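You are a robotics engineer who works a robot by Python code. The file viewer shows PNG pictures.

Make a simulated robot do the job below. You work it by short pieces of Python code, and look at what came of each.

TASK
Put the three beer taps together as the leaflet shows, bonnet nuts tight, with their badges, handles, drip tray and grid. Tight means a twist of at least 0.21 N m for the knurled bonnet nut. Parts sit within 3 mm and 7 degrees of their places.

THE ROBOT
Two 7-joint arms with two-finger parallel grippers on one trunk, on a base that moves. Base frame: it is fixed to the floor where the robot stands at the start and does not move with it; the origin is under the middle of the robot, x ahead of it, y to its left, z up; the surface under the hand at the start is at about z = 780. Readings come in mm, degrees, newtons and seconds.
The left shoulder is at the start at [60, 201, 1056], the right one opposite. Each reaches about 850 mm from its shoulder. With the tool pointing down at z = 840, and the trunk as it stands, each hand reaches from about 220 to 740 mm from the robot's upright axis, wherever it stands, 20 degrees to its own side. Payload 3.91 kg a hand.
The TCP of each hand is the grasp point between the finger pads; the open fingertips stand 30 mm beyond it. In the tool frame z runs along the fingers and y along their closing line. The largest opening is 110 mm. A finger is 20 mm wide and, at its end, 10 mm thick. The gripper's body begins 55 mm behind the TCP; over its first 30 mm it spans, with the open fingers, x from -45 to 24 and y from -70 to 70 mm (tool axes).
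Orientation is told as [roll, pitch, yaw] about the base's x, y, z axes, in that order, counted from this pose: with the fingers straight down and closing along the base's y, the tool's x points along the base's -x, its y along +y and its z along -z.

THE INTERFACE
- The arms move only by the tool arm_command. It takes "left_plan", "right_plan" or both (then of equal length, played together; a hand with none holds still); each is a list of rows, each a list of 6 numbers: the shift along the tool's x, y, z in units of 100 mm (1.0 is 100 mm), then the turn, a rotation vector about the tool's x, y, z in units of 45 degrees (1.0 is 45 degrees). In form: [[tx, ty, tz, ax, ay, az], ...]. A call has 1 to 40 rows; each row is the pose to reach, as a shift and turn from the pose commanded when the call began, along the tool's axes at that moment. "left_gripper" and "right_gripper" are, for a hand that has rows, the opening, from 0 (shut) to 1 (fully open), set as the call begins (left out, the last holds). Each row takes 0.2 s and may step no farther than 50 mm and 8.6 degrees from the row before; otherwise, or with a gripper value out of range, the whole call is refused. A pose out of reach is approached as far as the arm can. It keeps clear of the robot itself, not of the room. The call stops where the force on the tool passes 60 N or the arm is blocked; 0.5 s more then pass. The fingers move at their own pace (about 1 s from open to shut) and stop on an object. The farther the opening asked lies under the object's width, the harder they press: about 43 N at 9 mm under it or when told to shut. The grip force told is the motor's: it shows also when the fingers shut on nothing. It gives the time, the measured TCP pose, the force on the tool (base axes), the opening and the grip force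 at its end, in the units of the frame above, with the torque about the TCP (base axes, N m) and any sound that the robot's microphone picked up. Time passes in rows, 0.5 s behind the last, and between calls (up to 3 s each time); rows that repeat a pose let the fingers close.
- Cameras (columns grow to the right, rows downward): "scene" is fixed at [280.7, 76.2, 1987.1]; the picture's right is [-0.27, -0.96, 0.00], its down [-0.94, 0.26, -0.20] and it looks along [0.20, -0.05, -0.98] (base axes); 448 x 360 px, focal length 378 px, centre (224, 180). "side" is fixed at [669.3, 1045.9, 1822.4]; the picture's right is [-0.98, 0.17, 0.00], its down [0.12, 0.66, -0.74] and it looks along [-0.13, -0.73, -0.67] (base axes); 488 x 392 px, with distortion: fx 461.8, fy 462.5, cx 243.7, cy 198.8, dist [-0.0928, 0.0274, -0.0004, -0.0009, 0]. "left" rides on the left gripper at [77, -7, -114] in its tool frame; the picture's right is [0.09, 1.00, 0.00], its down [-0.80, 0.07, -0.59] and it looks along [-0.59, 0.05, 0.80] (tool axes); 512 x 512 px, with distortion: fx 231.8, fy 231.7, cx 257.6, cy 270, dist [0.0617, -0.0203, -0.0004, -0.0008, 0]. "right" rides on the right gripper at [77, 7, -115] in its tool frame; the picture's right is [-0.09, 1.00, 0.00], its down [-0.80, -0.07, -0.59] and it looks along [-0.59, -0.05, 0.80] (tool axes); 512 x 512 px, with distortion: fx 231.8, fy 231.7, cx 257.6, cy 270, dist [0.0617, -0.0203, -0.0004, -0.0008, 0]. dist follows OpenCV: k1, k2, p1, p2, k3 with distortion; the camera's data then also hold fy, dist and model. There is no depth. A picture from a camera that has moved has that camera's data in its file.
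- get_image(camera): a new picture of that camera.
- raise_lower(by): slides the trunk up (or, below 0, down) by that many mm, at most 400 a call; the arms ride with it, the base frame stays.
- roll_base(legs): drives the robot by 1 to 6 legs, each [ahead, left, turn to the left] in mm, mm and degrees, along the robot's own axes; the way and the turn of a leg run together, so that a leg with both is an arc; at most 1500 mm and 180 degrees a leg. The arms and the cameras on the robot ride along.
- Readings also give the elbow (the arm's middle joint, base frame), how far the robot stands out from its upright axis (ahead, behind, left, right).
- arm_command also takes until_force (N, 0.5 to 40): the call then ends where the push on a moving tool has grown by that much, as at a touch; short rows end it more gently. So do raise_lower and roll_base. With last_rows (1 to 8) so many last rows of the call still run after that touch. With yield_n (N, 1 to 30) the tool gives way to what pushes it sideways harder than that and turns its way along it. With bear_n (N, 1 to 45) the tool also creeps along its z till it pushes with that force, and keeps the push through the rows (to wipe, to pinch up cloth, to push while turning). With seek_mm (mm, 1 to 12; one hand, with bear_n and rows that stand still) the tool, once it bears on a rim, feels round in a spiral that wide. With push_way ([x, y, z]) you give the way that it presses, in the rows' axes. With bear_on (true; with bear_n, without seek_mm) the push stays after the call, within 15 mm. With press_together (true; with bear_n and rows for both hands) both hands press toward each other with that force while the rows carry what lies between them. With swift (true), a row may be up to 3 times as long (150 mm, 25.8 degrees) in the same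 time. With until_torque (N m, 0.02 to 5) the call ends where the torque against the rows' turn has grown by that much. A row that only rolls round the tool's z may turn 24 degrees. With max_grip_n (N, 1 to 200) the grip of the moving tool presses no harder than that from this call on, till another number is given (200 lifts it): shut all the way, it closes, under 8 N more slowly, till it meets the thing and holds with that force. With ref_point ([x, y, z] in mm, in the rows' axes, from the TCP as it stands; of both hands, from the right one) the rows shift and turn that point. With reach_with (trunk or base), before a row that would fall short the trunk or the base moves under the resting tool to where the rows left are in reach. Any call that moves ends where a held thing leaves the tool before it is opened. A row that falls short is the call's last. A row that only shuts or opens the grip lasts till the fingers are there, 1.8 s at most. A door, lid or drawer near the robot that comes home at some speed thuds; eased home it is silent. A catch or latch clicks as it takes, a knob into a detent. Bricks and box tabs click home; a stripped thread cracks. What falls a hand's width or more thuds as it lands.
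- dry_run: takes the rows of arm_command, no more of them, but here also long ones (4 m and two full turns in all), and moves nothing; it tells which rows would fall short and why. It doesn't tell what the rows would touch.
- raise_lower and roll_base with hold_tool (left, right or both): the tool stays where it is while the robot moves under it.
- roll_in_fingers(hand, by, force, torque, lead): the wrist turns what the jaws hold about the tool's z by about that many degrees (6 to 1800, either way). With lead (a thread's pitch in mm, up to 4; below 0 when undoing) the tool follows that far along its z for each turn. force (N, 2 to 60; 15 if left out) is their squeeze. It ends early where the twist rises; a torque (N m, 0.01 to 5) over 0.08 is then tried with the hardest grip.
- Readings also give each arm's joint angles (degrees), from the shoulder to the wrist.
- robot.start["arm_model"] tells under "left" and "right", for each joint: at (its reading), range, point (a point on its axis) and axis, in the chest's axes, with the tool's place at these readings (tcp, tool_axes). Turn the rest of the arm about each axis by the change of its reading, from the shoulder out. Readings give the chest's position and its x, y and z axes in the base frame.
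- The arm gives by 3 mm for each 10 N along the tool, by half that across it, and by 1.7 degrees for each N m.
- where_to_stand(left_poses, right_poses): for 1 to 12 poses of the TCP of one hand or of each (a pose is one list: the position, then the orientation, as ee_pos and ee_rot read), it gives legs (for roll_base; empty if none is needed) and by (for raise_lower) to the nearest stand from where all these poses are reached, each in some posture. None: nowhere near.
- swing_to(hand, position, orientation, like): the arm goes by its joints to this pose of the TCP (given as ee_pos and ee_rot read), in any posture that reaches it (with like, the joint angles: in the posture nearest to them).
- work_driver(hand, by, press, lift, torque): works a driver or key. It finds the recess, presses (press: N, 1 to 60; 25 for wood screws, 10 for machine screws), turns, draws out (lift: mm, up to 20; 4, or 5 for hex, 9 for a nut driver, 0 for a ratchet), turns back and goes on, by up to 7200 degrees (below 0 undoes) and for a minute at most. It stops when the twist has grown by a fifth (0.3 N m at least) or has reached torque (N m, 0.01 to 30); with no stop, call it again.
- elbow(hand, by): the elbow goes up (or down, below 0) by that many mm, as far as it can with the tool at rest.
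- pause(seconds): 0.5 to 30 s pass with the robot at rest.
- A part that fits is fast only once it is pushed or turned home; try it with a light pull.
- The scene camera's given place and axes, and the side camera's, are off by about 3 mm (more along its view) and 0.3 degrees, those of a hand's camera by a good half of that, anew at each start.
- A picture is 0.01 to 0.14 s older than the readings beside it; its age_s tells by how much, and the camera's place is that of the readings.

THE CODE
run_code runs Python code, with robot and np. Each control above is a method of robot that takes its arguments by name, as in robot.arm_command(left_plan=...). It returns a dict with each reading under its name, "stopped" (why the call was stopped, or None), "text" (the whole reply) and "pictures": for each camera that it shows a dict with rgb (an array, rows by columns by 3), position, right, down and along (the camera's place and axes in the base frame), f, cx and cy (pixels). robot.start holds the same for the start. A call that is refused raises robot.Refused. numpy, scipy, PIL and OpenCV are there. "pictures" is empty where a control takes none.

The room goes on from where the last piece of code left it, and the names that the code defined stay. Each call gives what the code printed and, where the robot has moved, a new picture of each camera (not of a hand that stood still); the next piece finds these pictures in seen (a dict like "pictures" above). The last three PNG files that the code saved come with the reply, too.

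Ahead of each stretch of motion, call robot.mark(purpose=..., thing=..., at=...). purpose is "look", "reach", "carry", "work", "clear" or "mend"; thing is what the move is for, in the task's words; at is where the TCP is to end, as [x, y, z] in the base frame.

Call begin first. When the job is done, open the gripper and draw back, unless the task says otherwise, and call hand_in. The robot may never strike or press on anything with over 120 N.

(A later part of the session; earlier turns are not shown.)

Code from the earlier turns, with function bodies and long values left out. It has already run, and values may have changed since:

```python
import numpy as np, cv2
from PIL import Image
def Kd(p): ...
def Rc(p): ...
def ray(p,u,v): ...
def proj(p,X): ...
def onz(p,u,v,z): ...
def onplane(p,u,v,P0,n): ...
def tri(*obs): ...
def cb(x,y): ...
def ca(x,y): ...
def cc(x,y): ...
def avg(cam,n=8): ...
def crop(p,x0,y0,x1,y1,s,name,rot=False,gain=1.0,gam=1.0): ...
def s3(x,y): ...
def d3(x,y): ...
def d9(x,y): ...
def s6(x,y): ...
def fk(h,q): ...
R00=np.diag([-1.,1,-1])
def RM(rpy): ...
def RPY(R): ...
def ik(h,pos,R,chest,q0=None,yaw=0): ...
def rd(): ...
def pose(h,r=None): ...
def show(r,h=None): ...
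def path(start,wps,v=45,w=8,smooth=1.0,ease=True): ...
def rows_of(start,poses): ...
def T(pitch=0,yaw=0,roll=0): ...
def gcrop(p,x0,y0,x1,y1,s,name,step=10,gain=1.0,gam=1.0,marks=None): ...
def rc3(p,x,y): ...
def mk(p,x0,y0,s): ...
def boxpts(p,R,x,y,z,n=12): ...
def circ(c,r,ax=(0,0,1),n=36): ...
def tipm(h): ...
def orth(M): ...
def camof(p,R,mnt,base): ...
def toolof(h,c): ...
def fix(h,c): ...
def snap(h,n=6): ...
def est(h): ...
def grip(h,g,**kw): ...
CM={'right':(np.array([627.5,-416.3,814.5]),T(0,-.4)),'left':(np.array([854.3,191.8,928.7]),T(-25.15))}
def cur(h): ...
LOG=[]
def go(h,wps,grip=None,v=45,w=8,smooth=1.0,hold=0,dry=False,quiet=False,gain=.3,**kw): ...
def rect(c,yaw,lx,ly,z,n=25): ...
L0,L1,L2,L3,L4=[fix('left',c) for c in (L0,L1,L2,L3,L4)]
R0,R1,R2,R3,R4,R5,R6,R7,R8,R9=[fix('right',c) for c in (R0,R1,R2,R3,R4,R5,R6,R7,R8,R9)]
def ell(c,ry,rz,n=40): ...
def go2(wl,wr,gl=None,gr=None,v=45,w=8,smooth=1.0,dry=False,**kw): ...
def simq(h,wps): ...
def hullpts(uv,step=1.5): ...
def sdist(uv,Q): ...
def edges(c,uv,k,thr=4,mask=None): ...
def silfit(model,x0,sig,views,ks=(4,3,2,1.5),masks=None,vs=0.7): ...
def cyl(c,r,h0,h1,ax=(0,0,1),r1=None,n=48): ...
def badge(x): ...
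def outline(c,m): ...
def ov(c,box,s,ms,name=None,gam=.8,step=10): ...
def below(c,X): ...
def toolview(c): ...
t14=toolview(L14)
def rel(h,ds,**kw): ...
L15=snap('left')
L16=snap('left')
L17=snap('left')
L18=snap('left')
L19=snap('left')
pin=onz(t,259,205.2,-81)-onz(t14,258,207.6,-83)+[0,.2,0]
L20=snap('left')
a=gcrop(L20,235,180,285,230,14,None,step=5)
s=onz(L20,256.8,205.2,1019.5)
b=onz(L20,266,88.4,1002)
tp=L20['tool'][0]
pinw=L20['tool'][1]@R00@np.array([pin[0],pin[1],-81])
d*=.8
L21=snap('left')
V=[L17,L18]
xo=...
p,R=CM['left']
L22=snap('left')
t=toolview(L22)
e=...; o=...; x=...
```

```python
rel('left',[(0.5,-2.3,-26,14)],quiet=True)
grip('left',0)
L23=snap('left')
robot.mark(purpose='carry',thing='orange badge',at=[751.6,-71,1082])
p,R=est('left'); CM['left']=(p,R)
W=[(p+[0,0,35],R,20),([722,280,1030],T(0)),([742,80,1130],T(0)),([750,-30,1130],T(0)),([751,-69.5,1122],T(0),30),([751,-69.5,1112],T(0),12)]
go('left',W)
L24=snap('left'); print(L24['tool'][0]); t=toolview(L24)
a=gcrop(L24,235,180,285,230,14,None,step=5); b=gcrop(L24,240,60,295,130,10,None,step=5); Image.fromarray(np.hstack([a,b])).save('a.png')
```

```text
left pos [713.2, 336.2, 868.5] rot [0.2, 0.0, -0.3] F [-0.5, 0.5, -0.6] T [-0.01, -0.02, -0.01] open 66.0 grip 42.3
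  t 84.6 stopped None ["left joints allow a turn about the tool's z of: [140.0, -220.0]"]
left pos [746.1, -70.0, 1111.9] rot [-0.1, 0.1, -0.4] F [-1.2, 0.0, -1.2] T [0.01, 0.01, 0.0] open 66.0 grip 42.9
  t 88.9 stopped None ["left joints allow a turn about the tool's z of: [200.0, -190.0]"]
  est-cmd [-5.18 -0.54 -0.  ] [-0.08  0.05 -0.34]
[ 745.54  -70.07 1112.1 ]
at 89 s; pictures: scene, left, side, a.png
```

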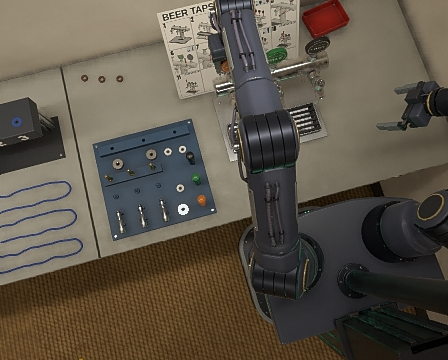

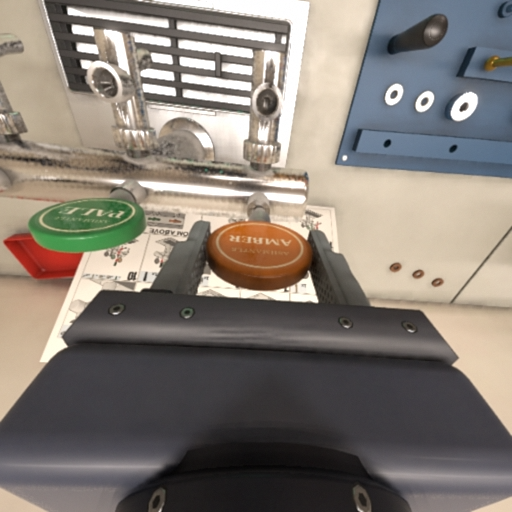

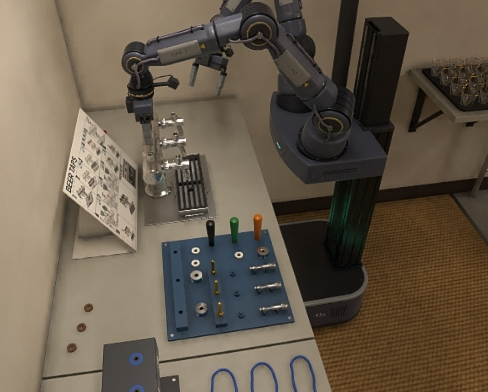

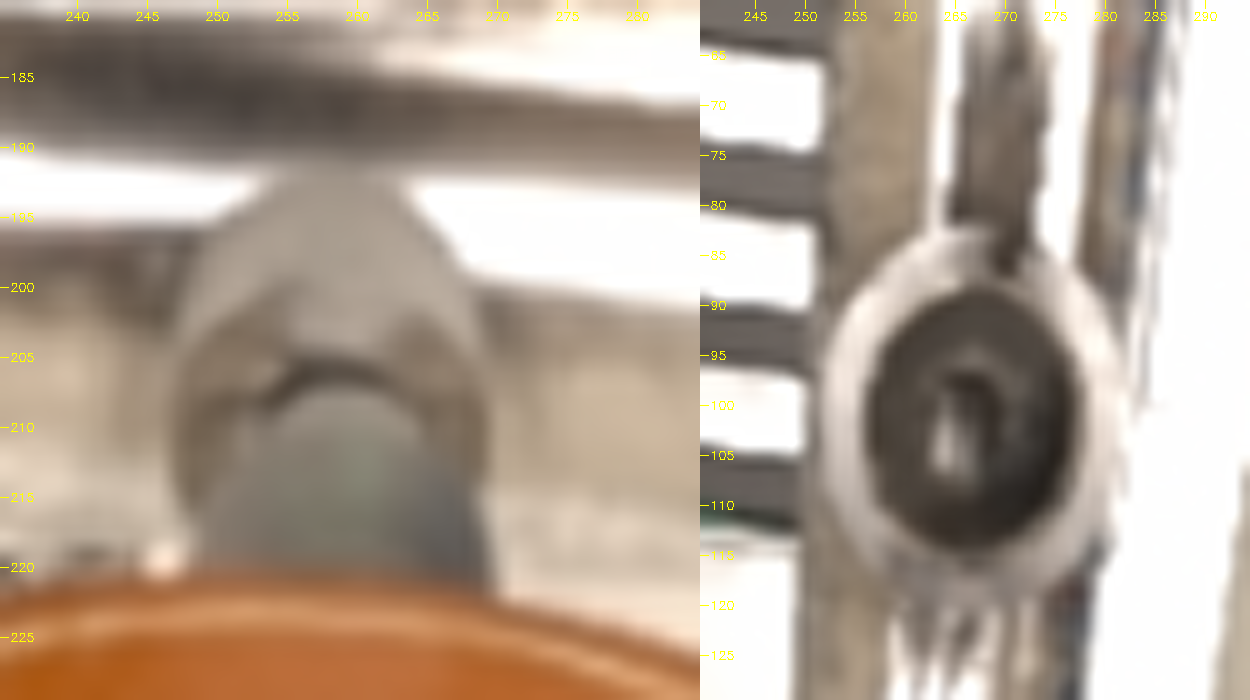

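```python
s=onz(L24,258.2,210.7,1019.5); b=onz(L24,266.7,101.4,1002); tp=L24['tool'][0]; print(s-tp,b-tp+[80.1,-.4,0])
pin=onz(t,259,207.5,-82)-onz(t14,258,207.6,-83)+[0,.2,0]; print(pin)
pinw=L24['tool'][1]@R00@np.array([pin[0],pin[1],-82])
d=(s+b+[80.1,-.4,0])/2-tp-pinw; print(d)
d*=.8
rel('left',[(d[0],d[1],-6,4)])
L25=snap('left'); print(L25['tool'][0])
a=gcrop(L25,235,180,285,230,14,None,step=5); b=gcrop(L25,240,60,295,130,10,None,step=5); Image.fromarray(np.hstack([a,b])).save('a.png')
```

```text
[  5.11   0.29 -92.6 ] [   4.87   -0.14 -110.1 ]
[-0.56  1.03  1.  ]
[  5.54  -0.88 -19.35]
left pos [751.4, -70.8, 1105.1] rot [-0.1, 0.1, -0.4] F [0.5, -0.6, -0.6] T [0.04, 0.01, -0.01] open 66.0 grip 42.9
  t 89.8 stopped None ["left joints allow a turn about the tool's z of: [200.0, -190.0]"]
  est-cmd [ 1.48 -0.13 -0.86] [-0.01  0.04 -0.01]
[ 752.06  -70.94 1105.17]
at 90 s; pictures: scene, left, side, a.png
```

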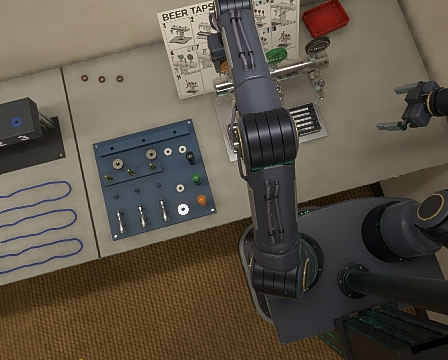

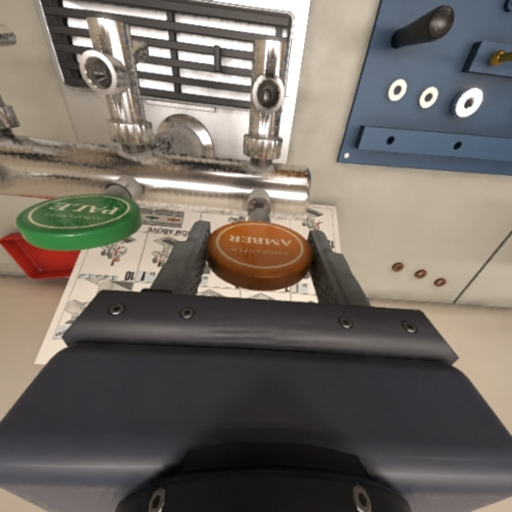

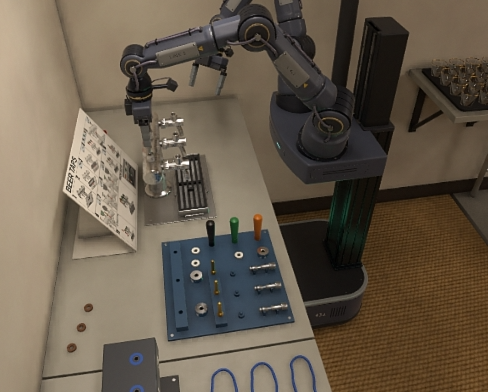

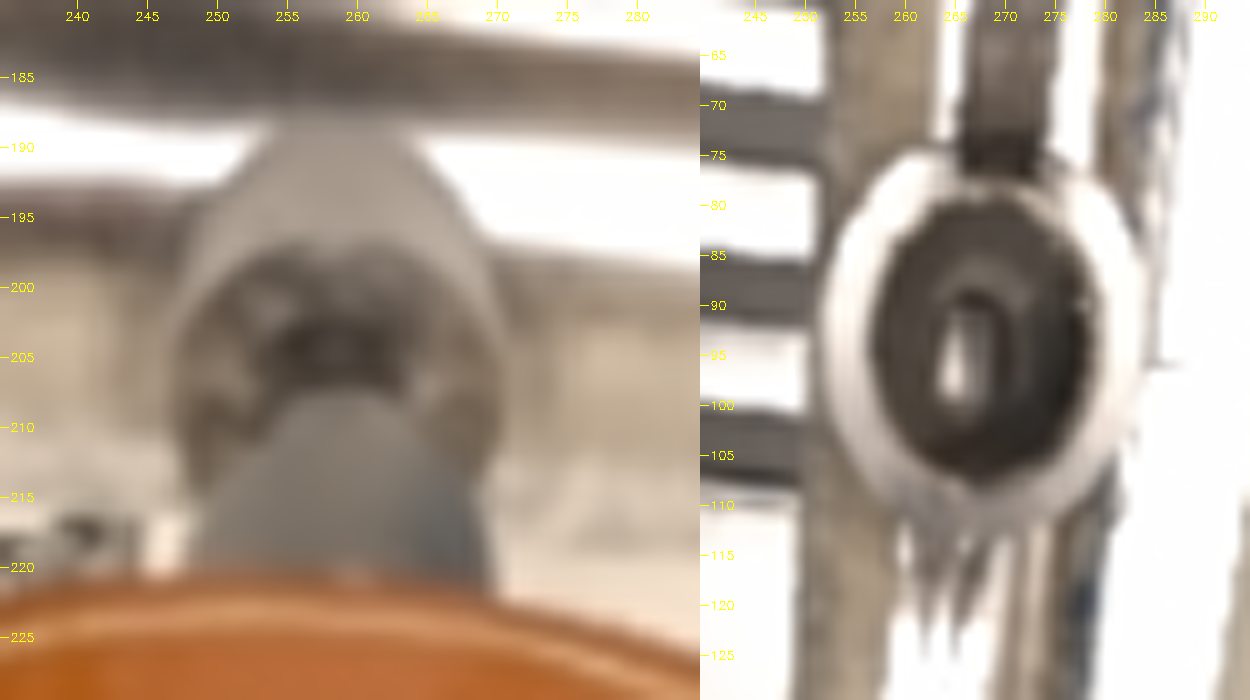

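```python
s=onz(L25,258.5,208,1019.5); b=onz(L25,267.7,93.3,1002); tp=L25['tool'][0]; print(s-tp,b-tp+[80.1,-.4,0])
pinw=L25['tool'][1]@R00@np.array([pin[0],pin[1],-82])
d=(s+b+[80.1,-.4,0])/2-tp-pinw; print(d); d=np.clip(d*.8,-1,1)
rel('left',[(d[0],d[1],-2,2),(d[0],d[1],-29,3)],until_force=7)
L26=snap('left'); print(L26['tool'][0])
gcrop(L26,225,180,295,240,12,'a.png',step=5)
a=gcrop(L1,305,62,415,140,12,'b.png',step=5)
r0=gcrop(R0,365,140,465,205,12,'c.png',step=5)
```

```text
[ -0.34   0.06 -85.67] [  -0.11   -0.16 -103.17]
[  0.45  -0.96 -12.42]
left pos [750.9, -71.0, 1080.4] rot [-0.5, 0.0, -0.2] F [-1.6, 1.0, -0.1] T [-0.23, 0.07, 0.05] open 66.0 grip 42.8
  t 93.0 stopped stopped in row 12 (left hand): the force on the tool changed by as much as was asked; the commanded pose now lies on the row's line, as far along as the tool got ["left joints allow a turn about the tool's z of: [200.0, -190.0]", 'heard: snap', "stopped in row 12 (left hand): the force on the tool changed by as much as was asked; the commanded pose now lies on the row's line, as far along as the tool got"]
  est-cmd [-1.02  0.78  4.52] [-0.43 -0.12  0.07]
[ 751.24  -70.73 1080.91]
at 93 s; pictures: scene, left, side, a.png, b.png, c.png
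```

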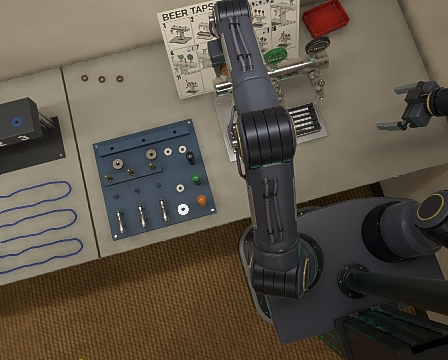

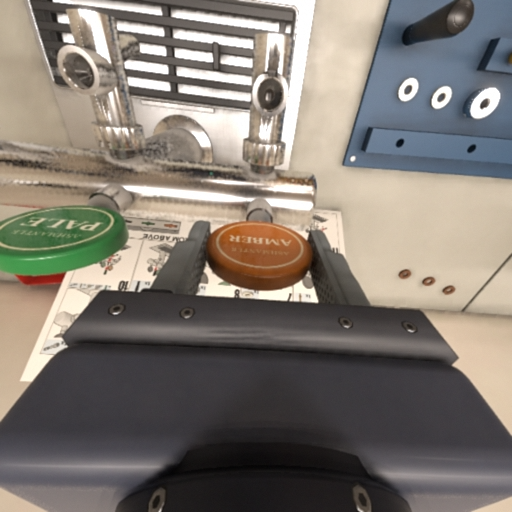

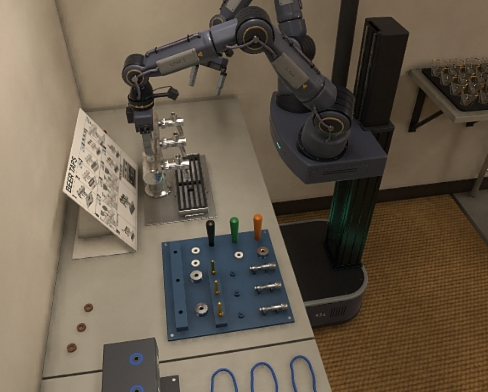

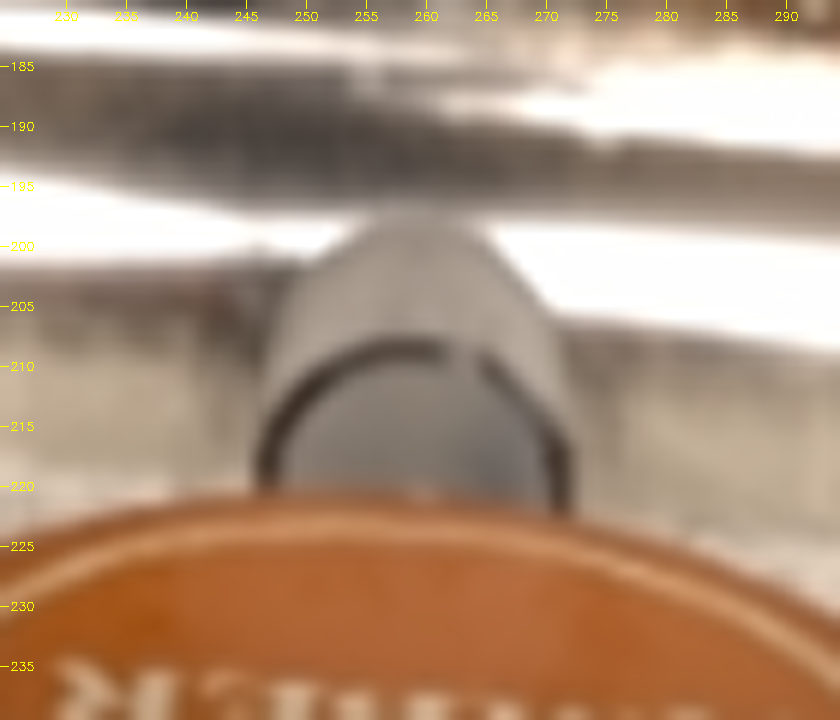

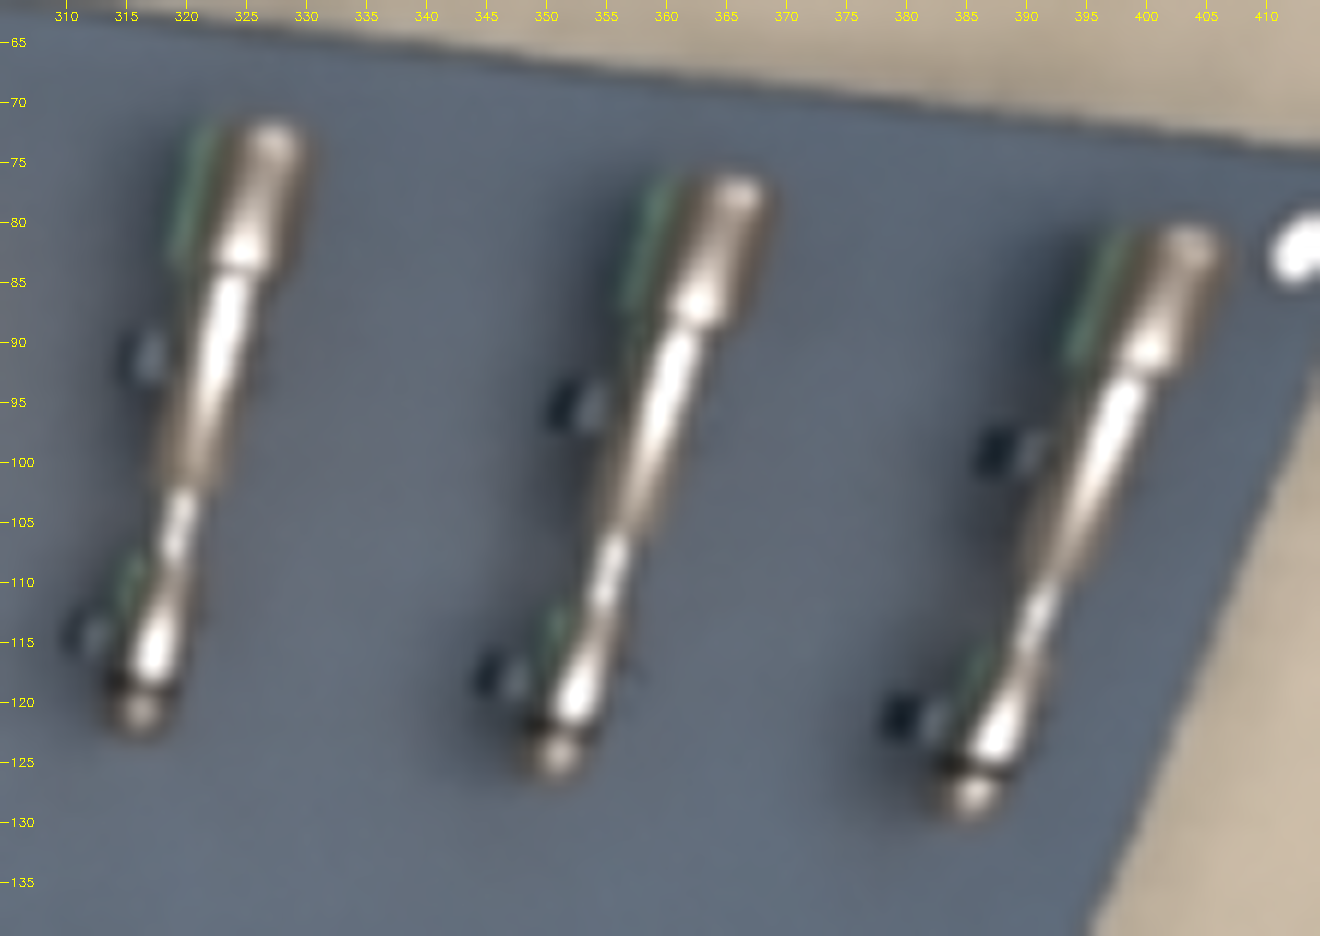

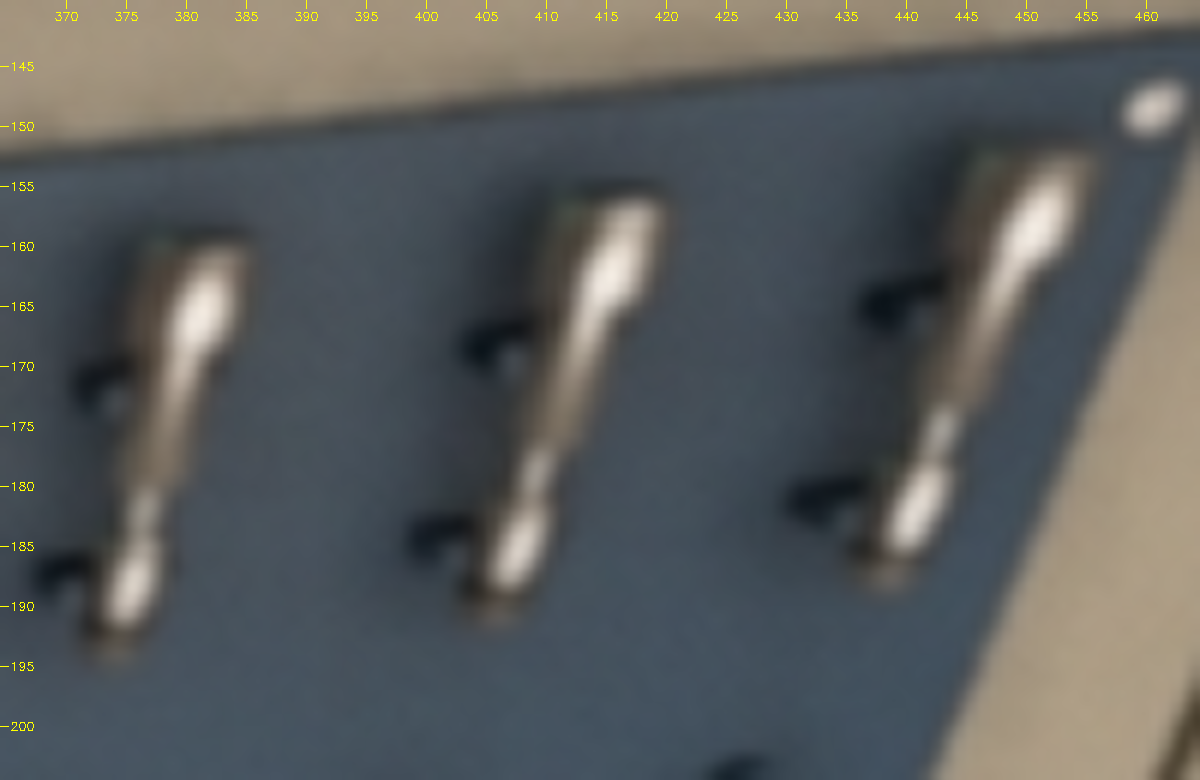

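```python
l1p=mk(L1,305,62,12); r0p=mk(R0,365,140,12); l0=mk(L0,90,130,5)
for n,o in [('p3 ring',[l1p(145,686),r0p(114,630),l0(534,366)]),('p2 ring',[l1p(563,731),r0p(497,599),l0(705,381)]),('p1 ring',[l1p(979,767),r0p(893,550),l0(871,395)]),
  ('p3 end',[l1p(255,122),r0p(195,242),l0(524,186)]),('p2 end',[l1p(712,175),r0p(605,198),l0(709,205)]),('p1 end',[l1p(1165,226),r0p(1025,152),l0(890,224)])]:
    print(n,*tri(*o))
print('p3 along',[onz(*l1p(*q),806) for q in [(255,122),(228,270),(188,490),(170,565),(145,686),(138,733)]])
print('head w',onz(*l1p(180,195),806),onz(*l1p(310,205),806))
# tap mouths
for c in (L15,L16,L19,L20,L21,L25,L26): print(c['tool'][0])
a=gcrop(L16,240,20,300,60,10,None,step=5); b=gcrop(L16,405,40,475,80,10,None,step=5); c_=gcrop(L21,45,0,115,40,10,None,step=5); d_=gcrop(L21,240,10,300,50,10,None,step=5)
Image.fromarray(np.vstack([np.hstack([a,b]),np.hstack([c_,d_])])).save('a.png')
a=gcrop(R1,225,190,375,230,9,None,step=5); b=gcrop(L1,30,180,180,220,9,None,step=5); Image.fromarray(np.vstack([a,b])).save('b.png')
for tp,R in [([436,225,824],T(-35)),([436,365,824],T(-35)),([548,-310,990],T(-35)),([548,-190,990],T(-35)),([548,-70,990],T(-35))]:
    q,o=simq('left',[(np.array([560,120,1050.]),T(-20)),(tp,R)]); print(tp,q,o[-1])
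```

```text
p3 ring [503.77 225.11 803.79] [1.5  1.33 0.85]
p2 ring [504.28 295.54 803.87] [1.34 1.17 0.21]
p1 ring [503.47 365.7  803.85] [1.2  1.25 0.84]
p3 end [435.37 225.42 800.05] [1.28 1.06 0.89]
p2 end [435.56 295.51 799.77] [1.35 1.18 0.81]
p1 end [435.93 365.85 799.36] [1.58 1.46 1.16]
p3 along [array([434.82, 224.97, 806.  ]), array([451.46, 225.51, 806.  ]), array([477.8 , 226.41, 806.  ]), array([487.31, 226.03, 806.  ]), array([503.18, 226.07, 806.  ]), array([509.5 , 226.53, 806.  ])]
head w [443.7  216.03 806.  ] [443.19 235.75 806.  ]
[ 750.28 -312.87 1107.01]
[ 749.65 -311.9  1082.76]
[ 749.91 -194.57 1107.25]
[ 754.59 -188.64 1104.97]
[ 753.21 -190.4  1078.37]
[ 752.06  -70.94 1105.17]
[ 751.24  -70.73 1080.91]
[436, 225, 824] [  31.51   55.78  -48.76  123.4   117.65   62.68 -169.  ] [ 459.16  172.11 1265.33]
[436, 365, 824] [  96.66   47.81   27.96   96.8    38.23   18.51 -122.16] [ 191.88  281.13 1264.52]
[548, -310, 990] [-87.92  61.06 -44.82 114.99  -7.32  11.99  63.39] [ 231.62 -252.08 1391.31]
[548, -190, 990] [-80.48  52.   -51.36 132.26  -4.04  -4.12  45.15] [ 264.89 -205.89 1421.93]
[548, -70, 990] [-57.94  36.06 -52.8  141.8   -4.19 -16.12  16.86] [ 326.4   -95.12 1451.02]
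at 93 s; pictures: a.png, b.png
```

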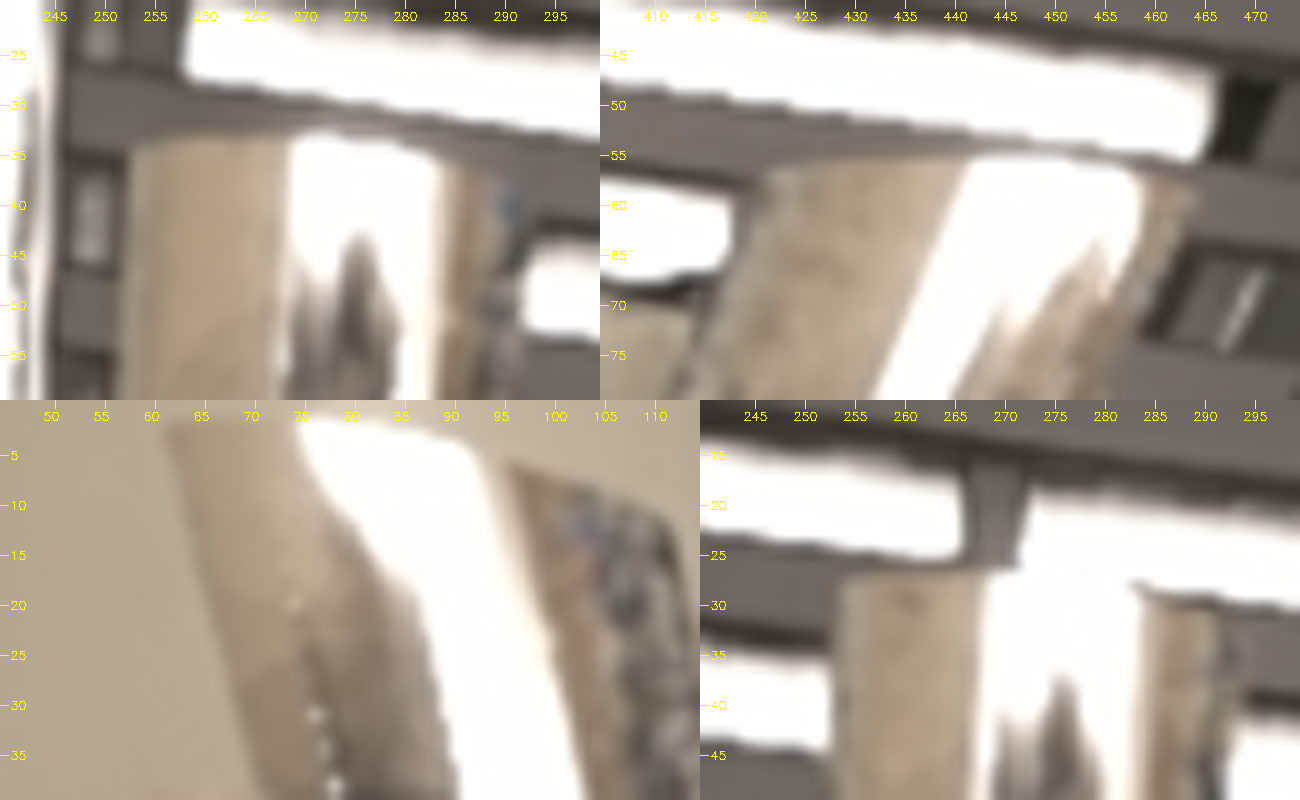

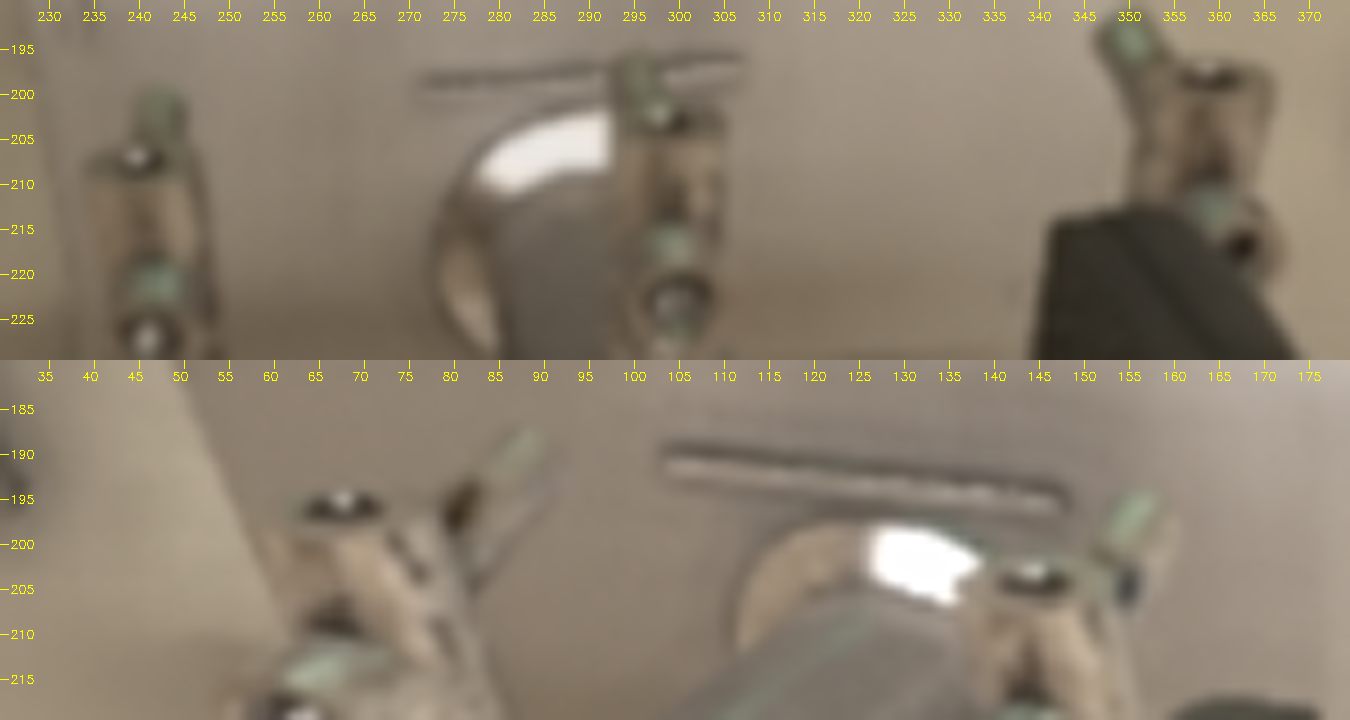

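```python
print('m2',tri((R1,297.8,202.8),(L1,67.7,196)),'m1',tri((R1,358.7,198.2),(L1,144.3,204)))
print('m3 edge',tri((L16,271,33),(L21,78,1.5)))
for z in (970,973,976): print(z,onz(L16,252.5,35,z),onz(L16,290.5,37.5,z),onz(L21,253.5,27.5,z),onz(L21,291.5,30,z))
for (h,c,e,r) in LOG:
    if h=='left' and abs(r['left_ee_rot'][1])>10: print(r['left_ee_pos'],r['left_joint angles'],r['left_elbow'])
print(rd()['left_joint angles'],rd()['left_elbow'])
def dry(h,W):
    st=est(h); rows=[[float(x) for x in r] for r in rows_of(st,[(np.array(w[0],float),w[1]) for w in W])]
    r=robot.dry_run(**{h+'_plan':rows}); print(r['text']); return r
TP=T(-33)
r=dry('left',[([712,-68,1090],T(0)),([620,100,1040],T(-15)),([430,225,900],TP),([425,225,822],TP),([425,225,960],TP),([520,0,1000],TP),([545,-310,992],TP),([614,-310,992],TP)])
print({k:v for k,v in r.items() if k!='pictures'})
```

```text
m2 (array([ 639.94, -192.27,  965.97]), array([1.9, 1.9])) m1 (array([640.16, -71.39, 967.75]), array([1.55, 1.55]))
m3 edge (array([ 638.45, -313.21,  972.53]), array([0.49, 0.49]))
970 [ 639.66 -325.59  970.  ] [ 638.52 -299.52  970.  ] [ 640.47 -203.46  970.  ] [ 639.53 -178.26  970.  ]
973 [ 640.07 -325.52  973.  ] [ 638.95 -299.78  973.  ] [ 640.93 -203.38  973.  ] [ 640.   -178.52  973.  ]
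976 [ 640.49 -325.44  976.  ] [ 639.38 -300.05  976.  ] [ 641.38 -203.29  976.  ] [ 640.47 -178.77  976.  ]
[861.4, 196.4, 843.6] [27.3, 72.0, 10.2, 42.8, -25.1, 36.0, -15.2] [503.7, 144.7, 1185.0]
[860.9, 196.6, 832.4] [27.5, 73.6, 10.2, 41.3, -24.9, 35.7, -15.7] [505.0, 144.2, 1172.1]
[628.9, -254.2, 866.0] [-57.0, 71.5, -33.8, 104.0, 6.2, 3.3, 35.3] [392.6, -245.3, 1330.2]
[629.2, -247.7, 856.6] [-55.7, 72.3, -33.2, 104.6, 6.2, 0.8, 35.1] [403.6, -243.3, 1324.2]
[626.7, -250.6, 842.5] [-57.2, 76.2, -34.2, 102.8, 7.2, 1.6, 36.0] [397.4, -260.5, 1304.7]
[588.4, -246.5, 889.0] [-62.3, 66.5, -34.6, 112.9, 7.0, 1.5, 35.4] [362.3, -239.6, 1356.5]
[-22.4, 48.2, -24.6, 63.9, -1.5, 72.4, 4.9] [451.1, -40.3, 1381.3]
every row is in reach
{'stopped': None, 'text': 'every row is in reach', 'every row is in reach': ''}
at 93 s; pictures: scene, side
```

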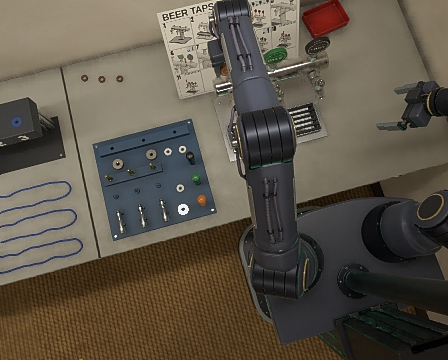

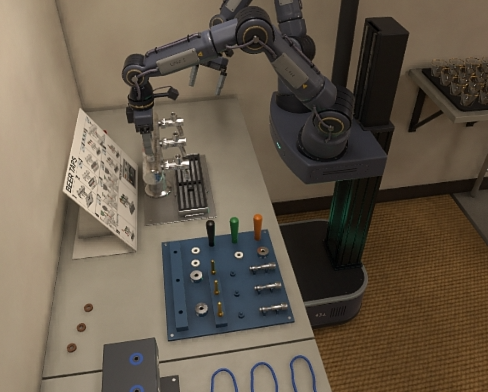

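```python
robot.mark(purpose='clear',thing='orange badge',at=[714,-68,1090])
CM['left']=est('left'); p,R=CM['left']
go('left',[(p+[0,0,.6],R,.3),(p+[-37,2,8],T(0),20)],grip=.75,quiet=True)
robot.mark(purpose='reach',thing='piston for the right tap',at=[424.3,225.2,820.5])
go('left',[([620,100,1040],T(-15)),([435,220,900],TP),([424.3,225.2,850],TP,25)],grip=.34)
print(rd()['left_joint angles'],rd()['left_elbow'])
L27=snap('left'); print(L27['tool'][0])
def piston(s,ax=(1,0,0)):   # s = centre of the head's shoulder
    return [cyl(s,9,-16.5,0,ax),cyl(s,6.2,0,26,ax),cyl(s,6.2,36,51,ax),cyl(s,5,53,58.5,ax)]
ov(L27,(170,150,420,300),6,[piston([451.5,225.2,803]),piston([451.5,295.5,803])],'a.png')
gcrop(L27,220,170,300,280,12,'b.png',step=5)
```

```text
left pos [424.1, 224.5, 852.1] rot [0.5, -32.9, -0.3] F [0.2, 0.6, -0.1] T [-0.03, 0.01, 0.0] open 37.4 grip 0.1
  t 99.0 stopped None ["left joints allow a turn about the tool's z of: [170.0, -350.0]"]
  est-cmd [-0.76 -0.57  1.96] [0.45 0.13 0.01]
[107.5, 44.8, 43.7, 126.9, 0.7, -8.3, -87.4] [144.7, 265.5, 1284.9]
[422.98 224.77 851.82]
at 99 s; pictures: scene, left, side, a.png, b.png
```

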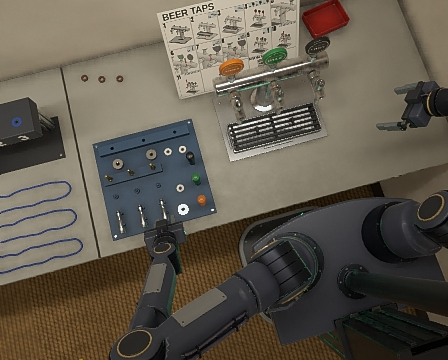

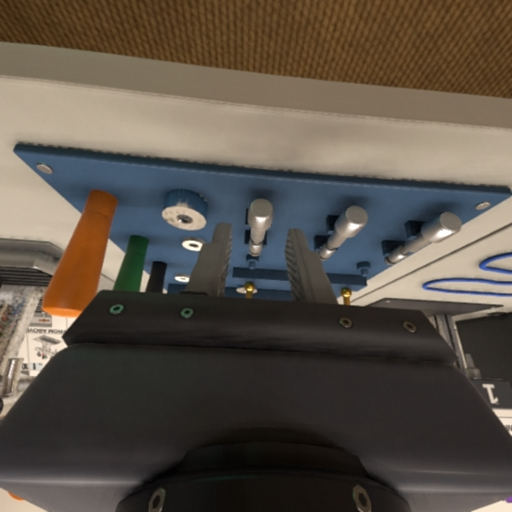

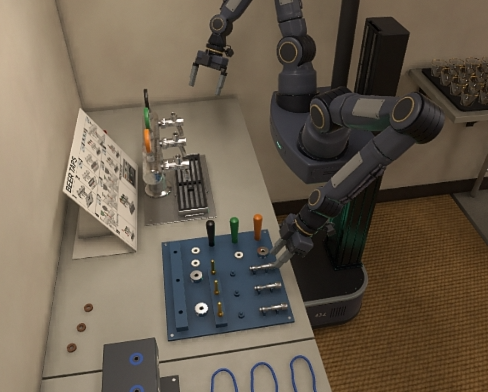

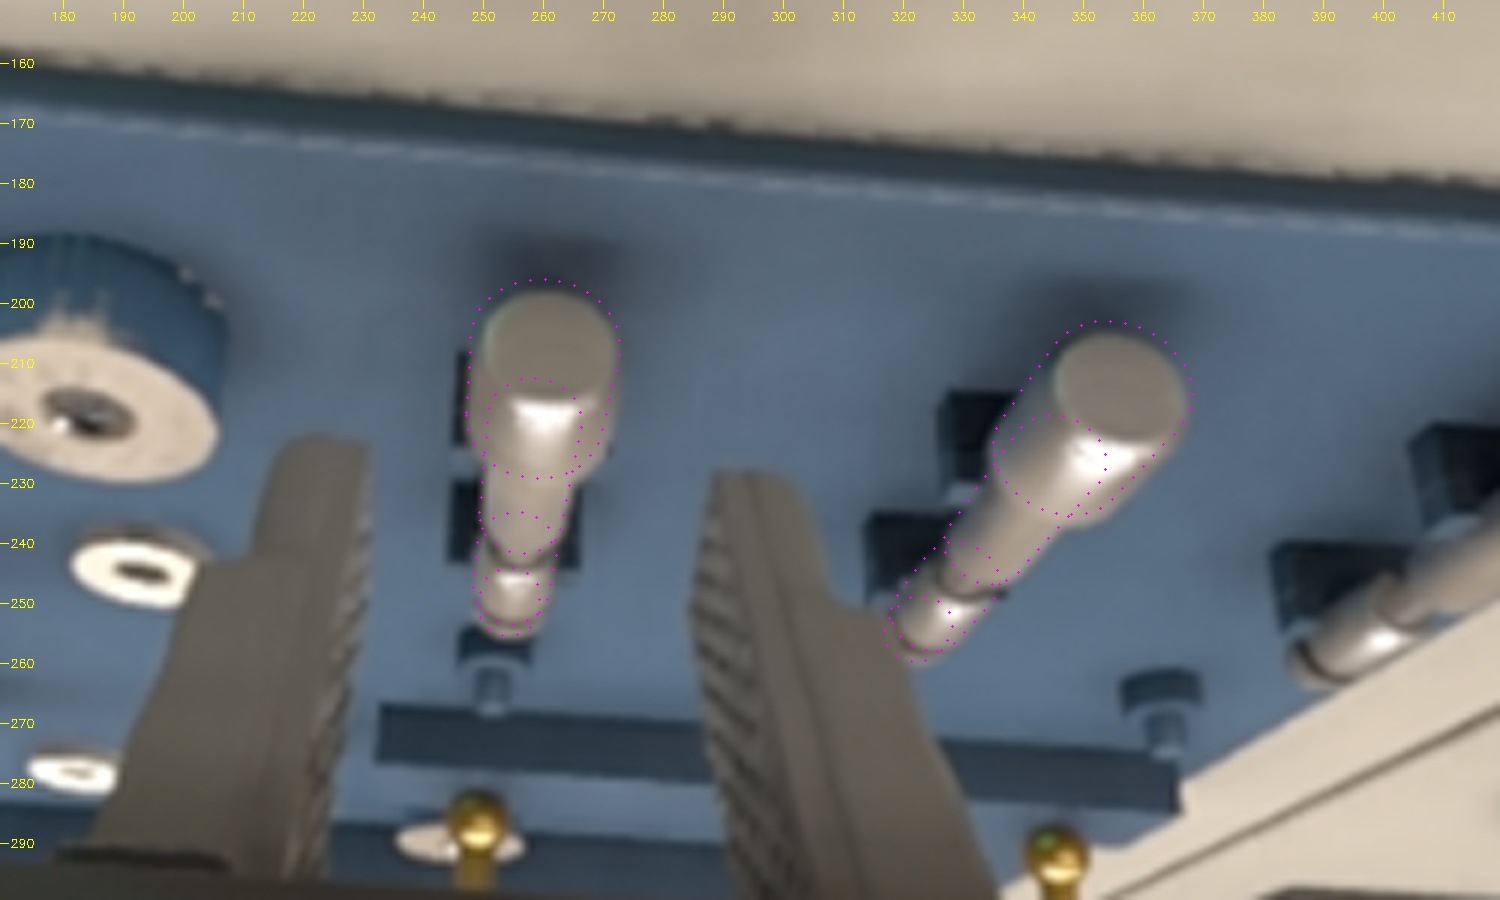

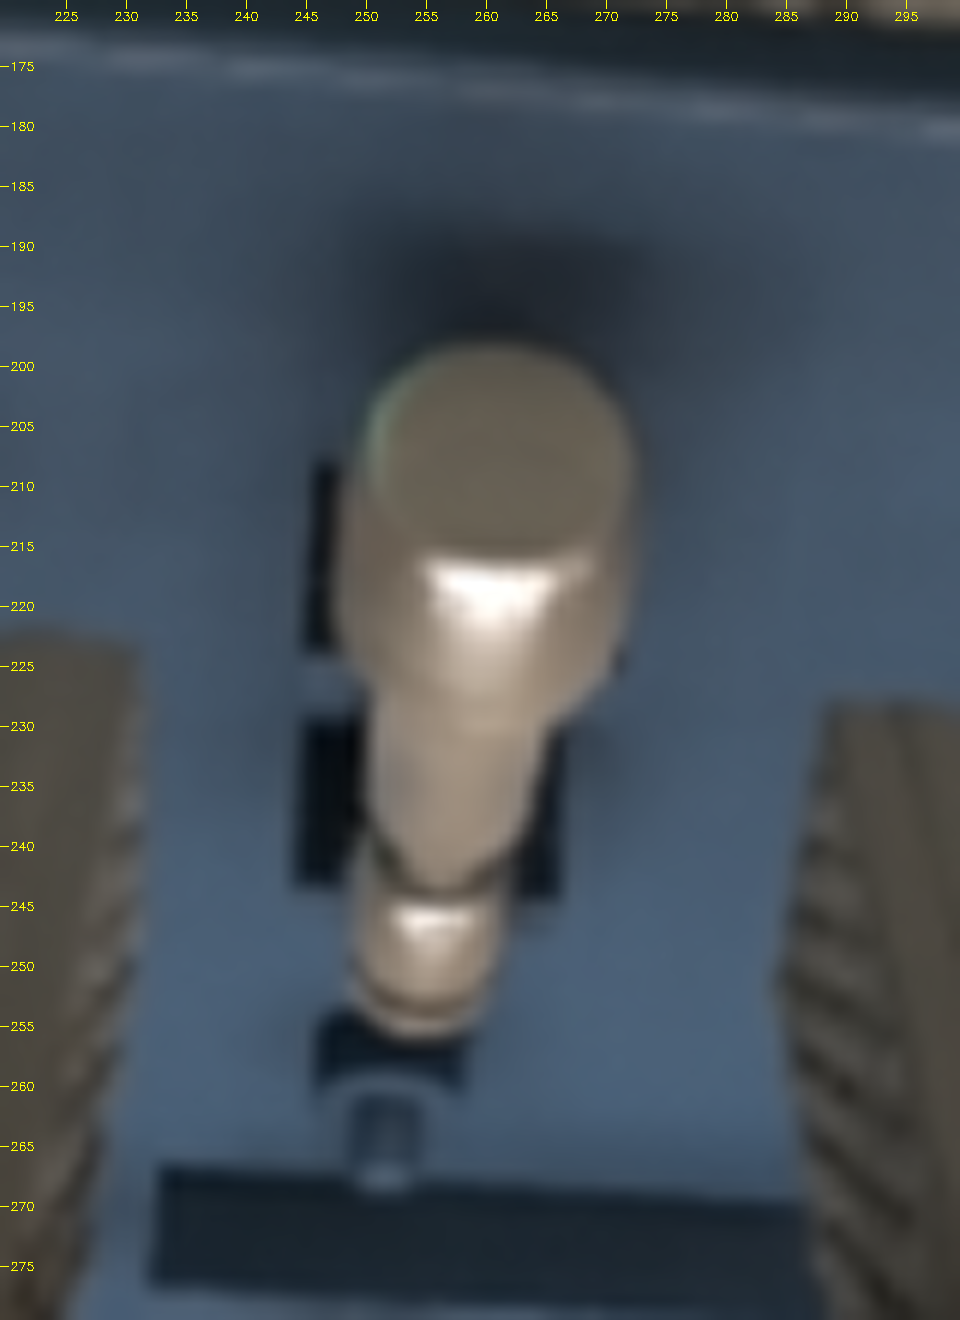

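```python
CM['left']=est('left'); p,R=CM['left']
go('left',[(p+[1.2,.7,-31],TP)],v=15)
grip('left',0)
L28=snap('left'); print(L28['tool'][0])
ov(L28,(200,190,330,300),10,[piston([451.5,225.2,804])],'a.png',step=5)
gcrop(avg('side',6),240,230,320,290,12,'b.png',gam=.8)
```

```text
left pos [424.6, 227.2, 820.4] rot [-0.2, -33.1, 0.2] F [0.3, 0.5, -0.6] T [-0.02, 0.02, 0.01] open 37.4 grip 0.0
  t 100.1 stopped None ["left joints allow a turn about the tool's z of: [170.0, -350.0]"]
  est-cmd [ 0.5   2.17 -0.08] [-0.16 -0.18  0.03]
left pos [425.2, 226.2, 820.4] rot [-0.3, -33.2, -0.2] F [0.6, -2.1, 0.7] T [-0.05, -0.02, -0.06] open 17.5 grip 43.5
  t 100.9 stopped None ["left joints allow a turn about the tool's z of: [170.0, -350.0]"]
[424.77 226.13 820.67]
at 101 s; pictures: scene, left, side, a.png, b.png
```

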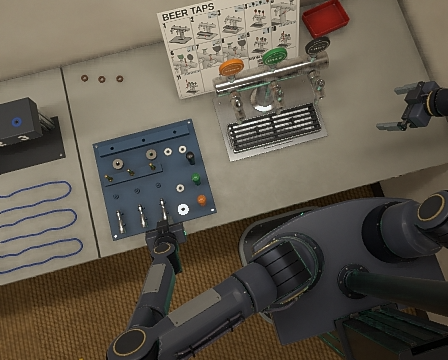

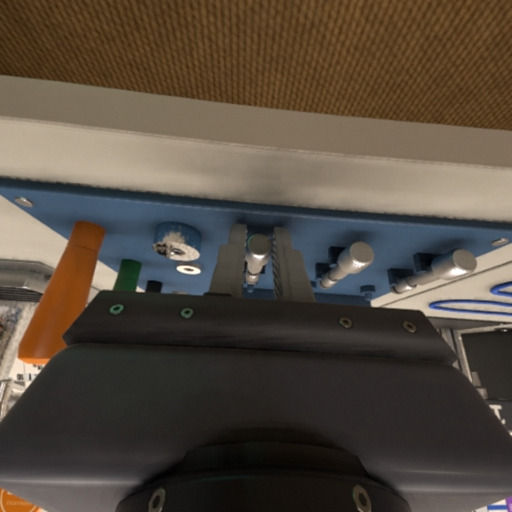

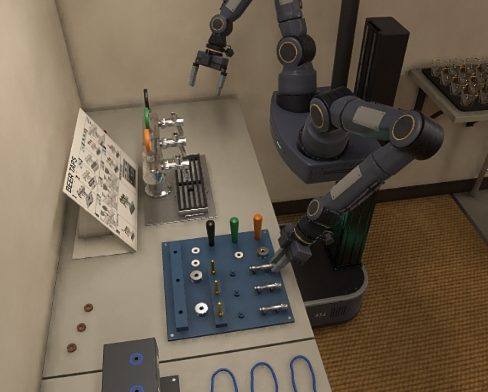

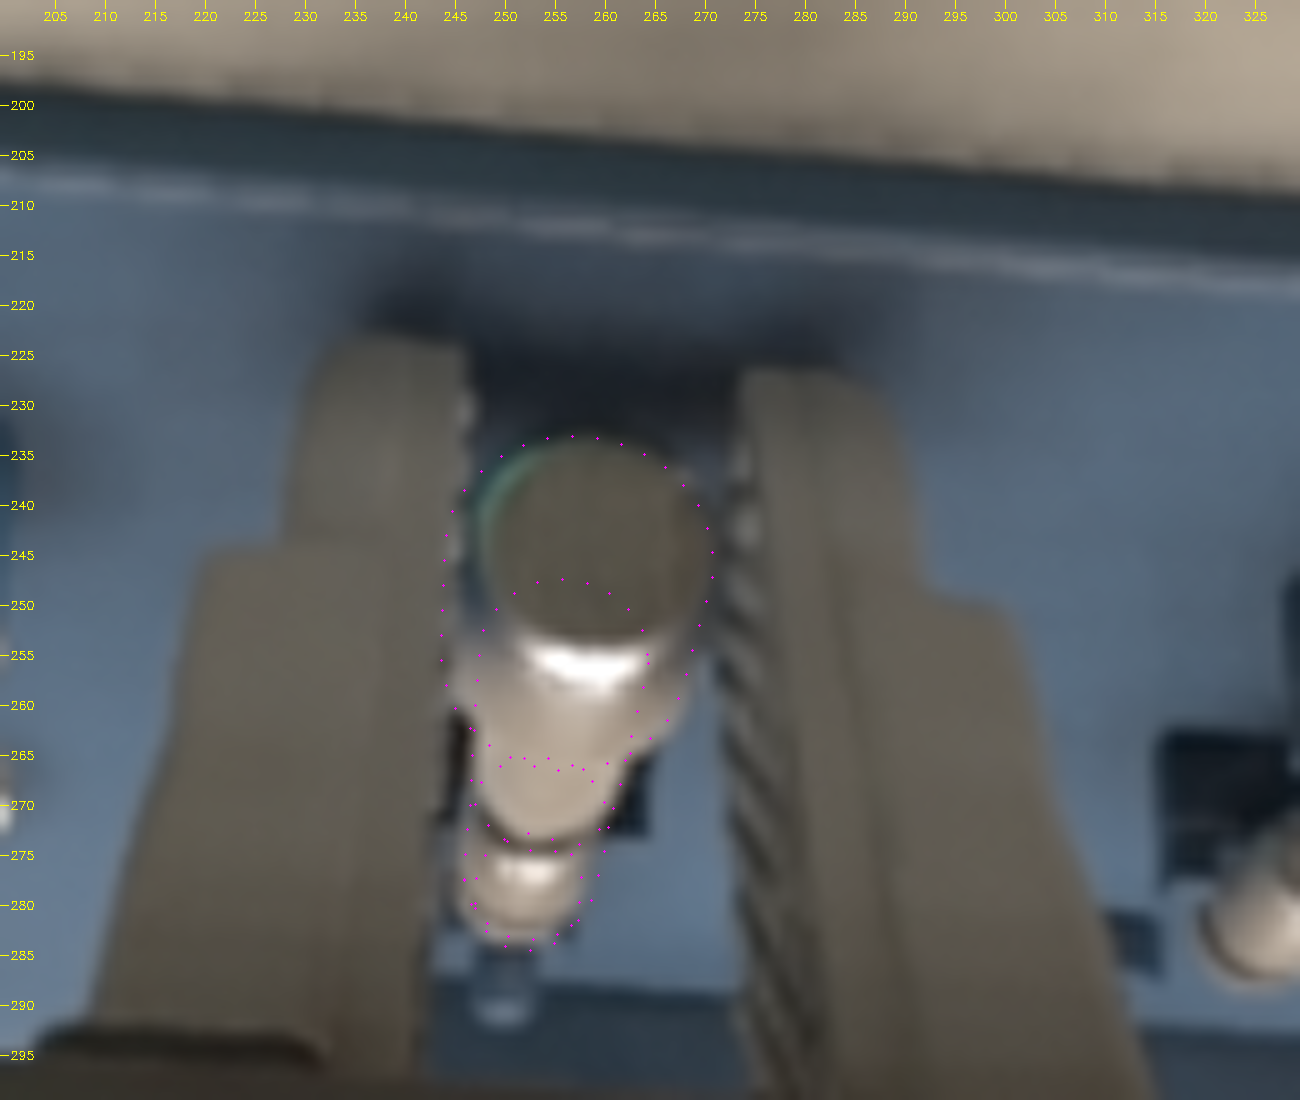

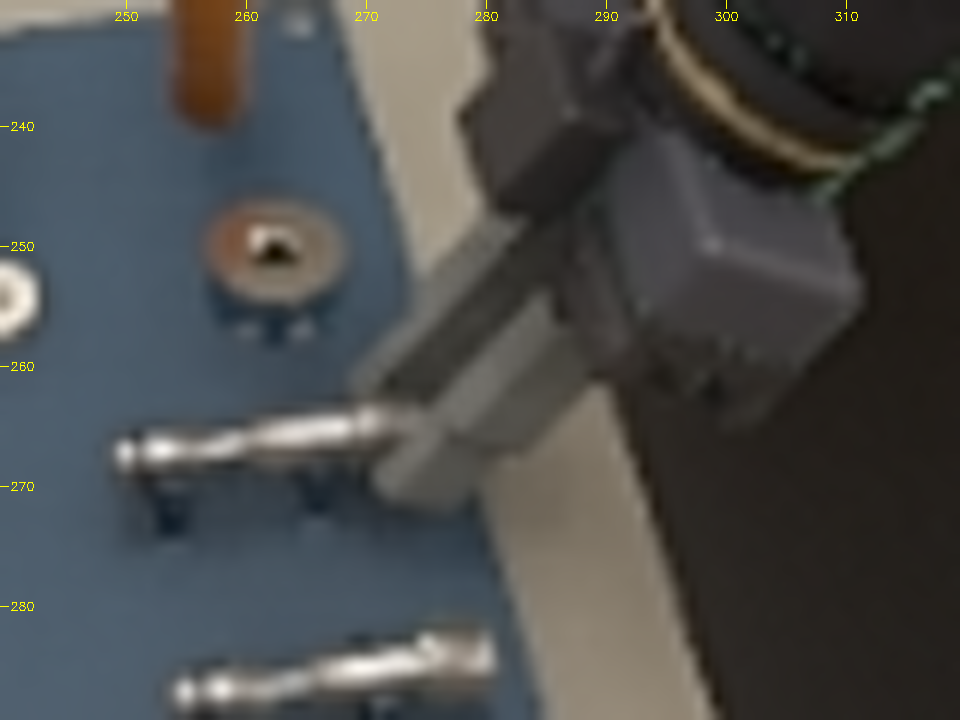

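```python
robot.mark(purpose='carry',thing='piston into the right tap',at=[613,-310.5,988])
CM['left']=est('left'); p,R=CM['left']
TP=T(-33.2)
W=[(p+[0,0,25],TP,20),([440,200,950],TP),([510,20,1000],TP),([525,-240,995],TP),([533,-310.5,989],TP,30),([543,-310.5,989],TP,12)]
go('left',W)
print(rd()['left_joint angles'],rd()['left_elbow'])
L29=snap('left'); print(L29['tool'][0])
gcrop(L29,210,225,310,300,12,'a.png',step=5,marks=[circ([640,-310.5,971],6.5,(1,0,0)),circ([640,-310.5,971],12.8,(1,0,0))])
gcrop(L29,200,200,512,310,5,'b.png',step=10,marks=[circ([640,y,971],12.8,(1,0,0)) for y in (-310.5,-190.6,-70.7)])
gcrop(avg('side',6),150,90,230,150,12,'c.png',gam=.8)
```

```text
left pos [548.4, -311.3, 987.7] rot [0.0, -33.2, 0.3] F [0.4, -0.6, 0.5] T [-0.01, 0.0, 0.02] open 17.4 grip 43.4
  t 105.7 stopped None ["left joints allow a turn about the tool's z of: [110.0, -250.0]"]
  est-cmd [ 5.92 -1.11 -1.02] [ 0.03 -0.02  0.29]
[-15.1, 62.7, 47.2, 113.9, 80.1, -74.6, -61.0] [510.6, -48.0, 1309.3]
[ 549.43 -311.93  988.26]
at 106 s; pictures: scene, left, side, a.png, b.png, c.png
```

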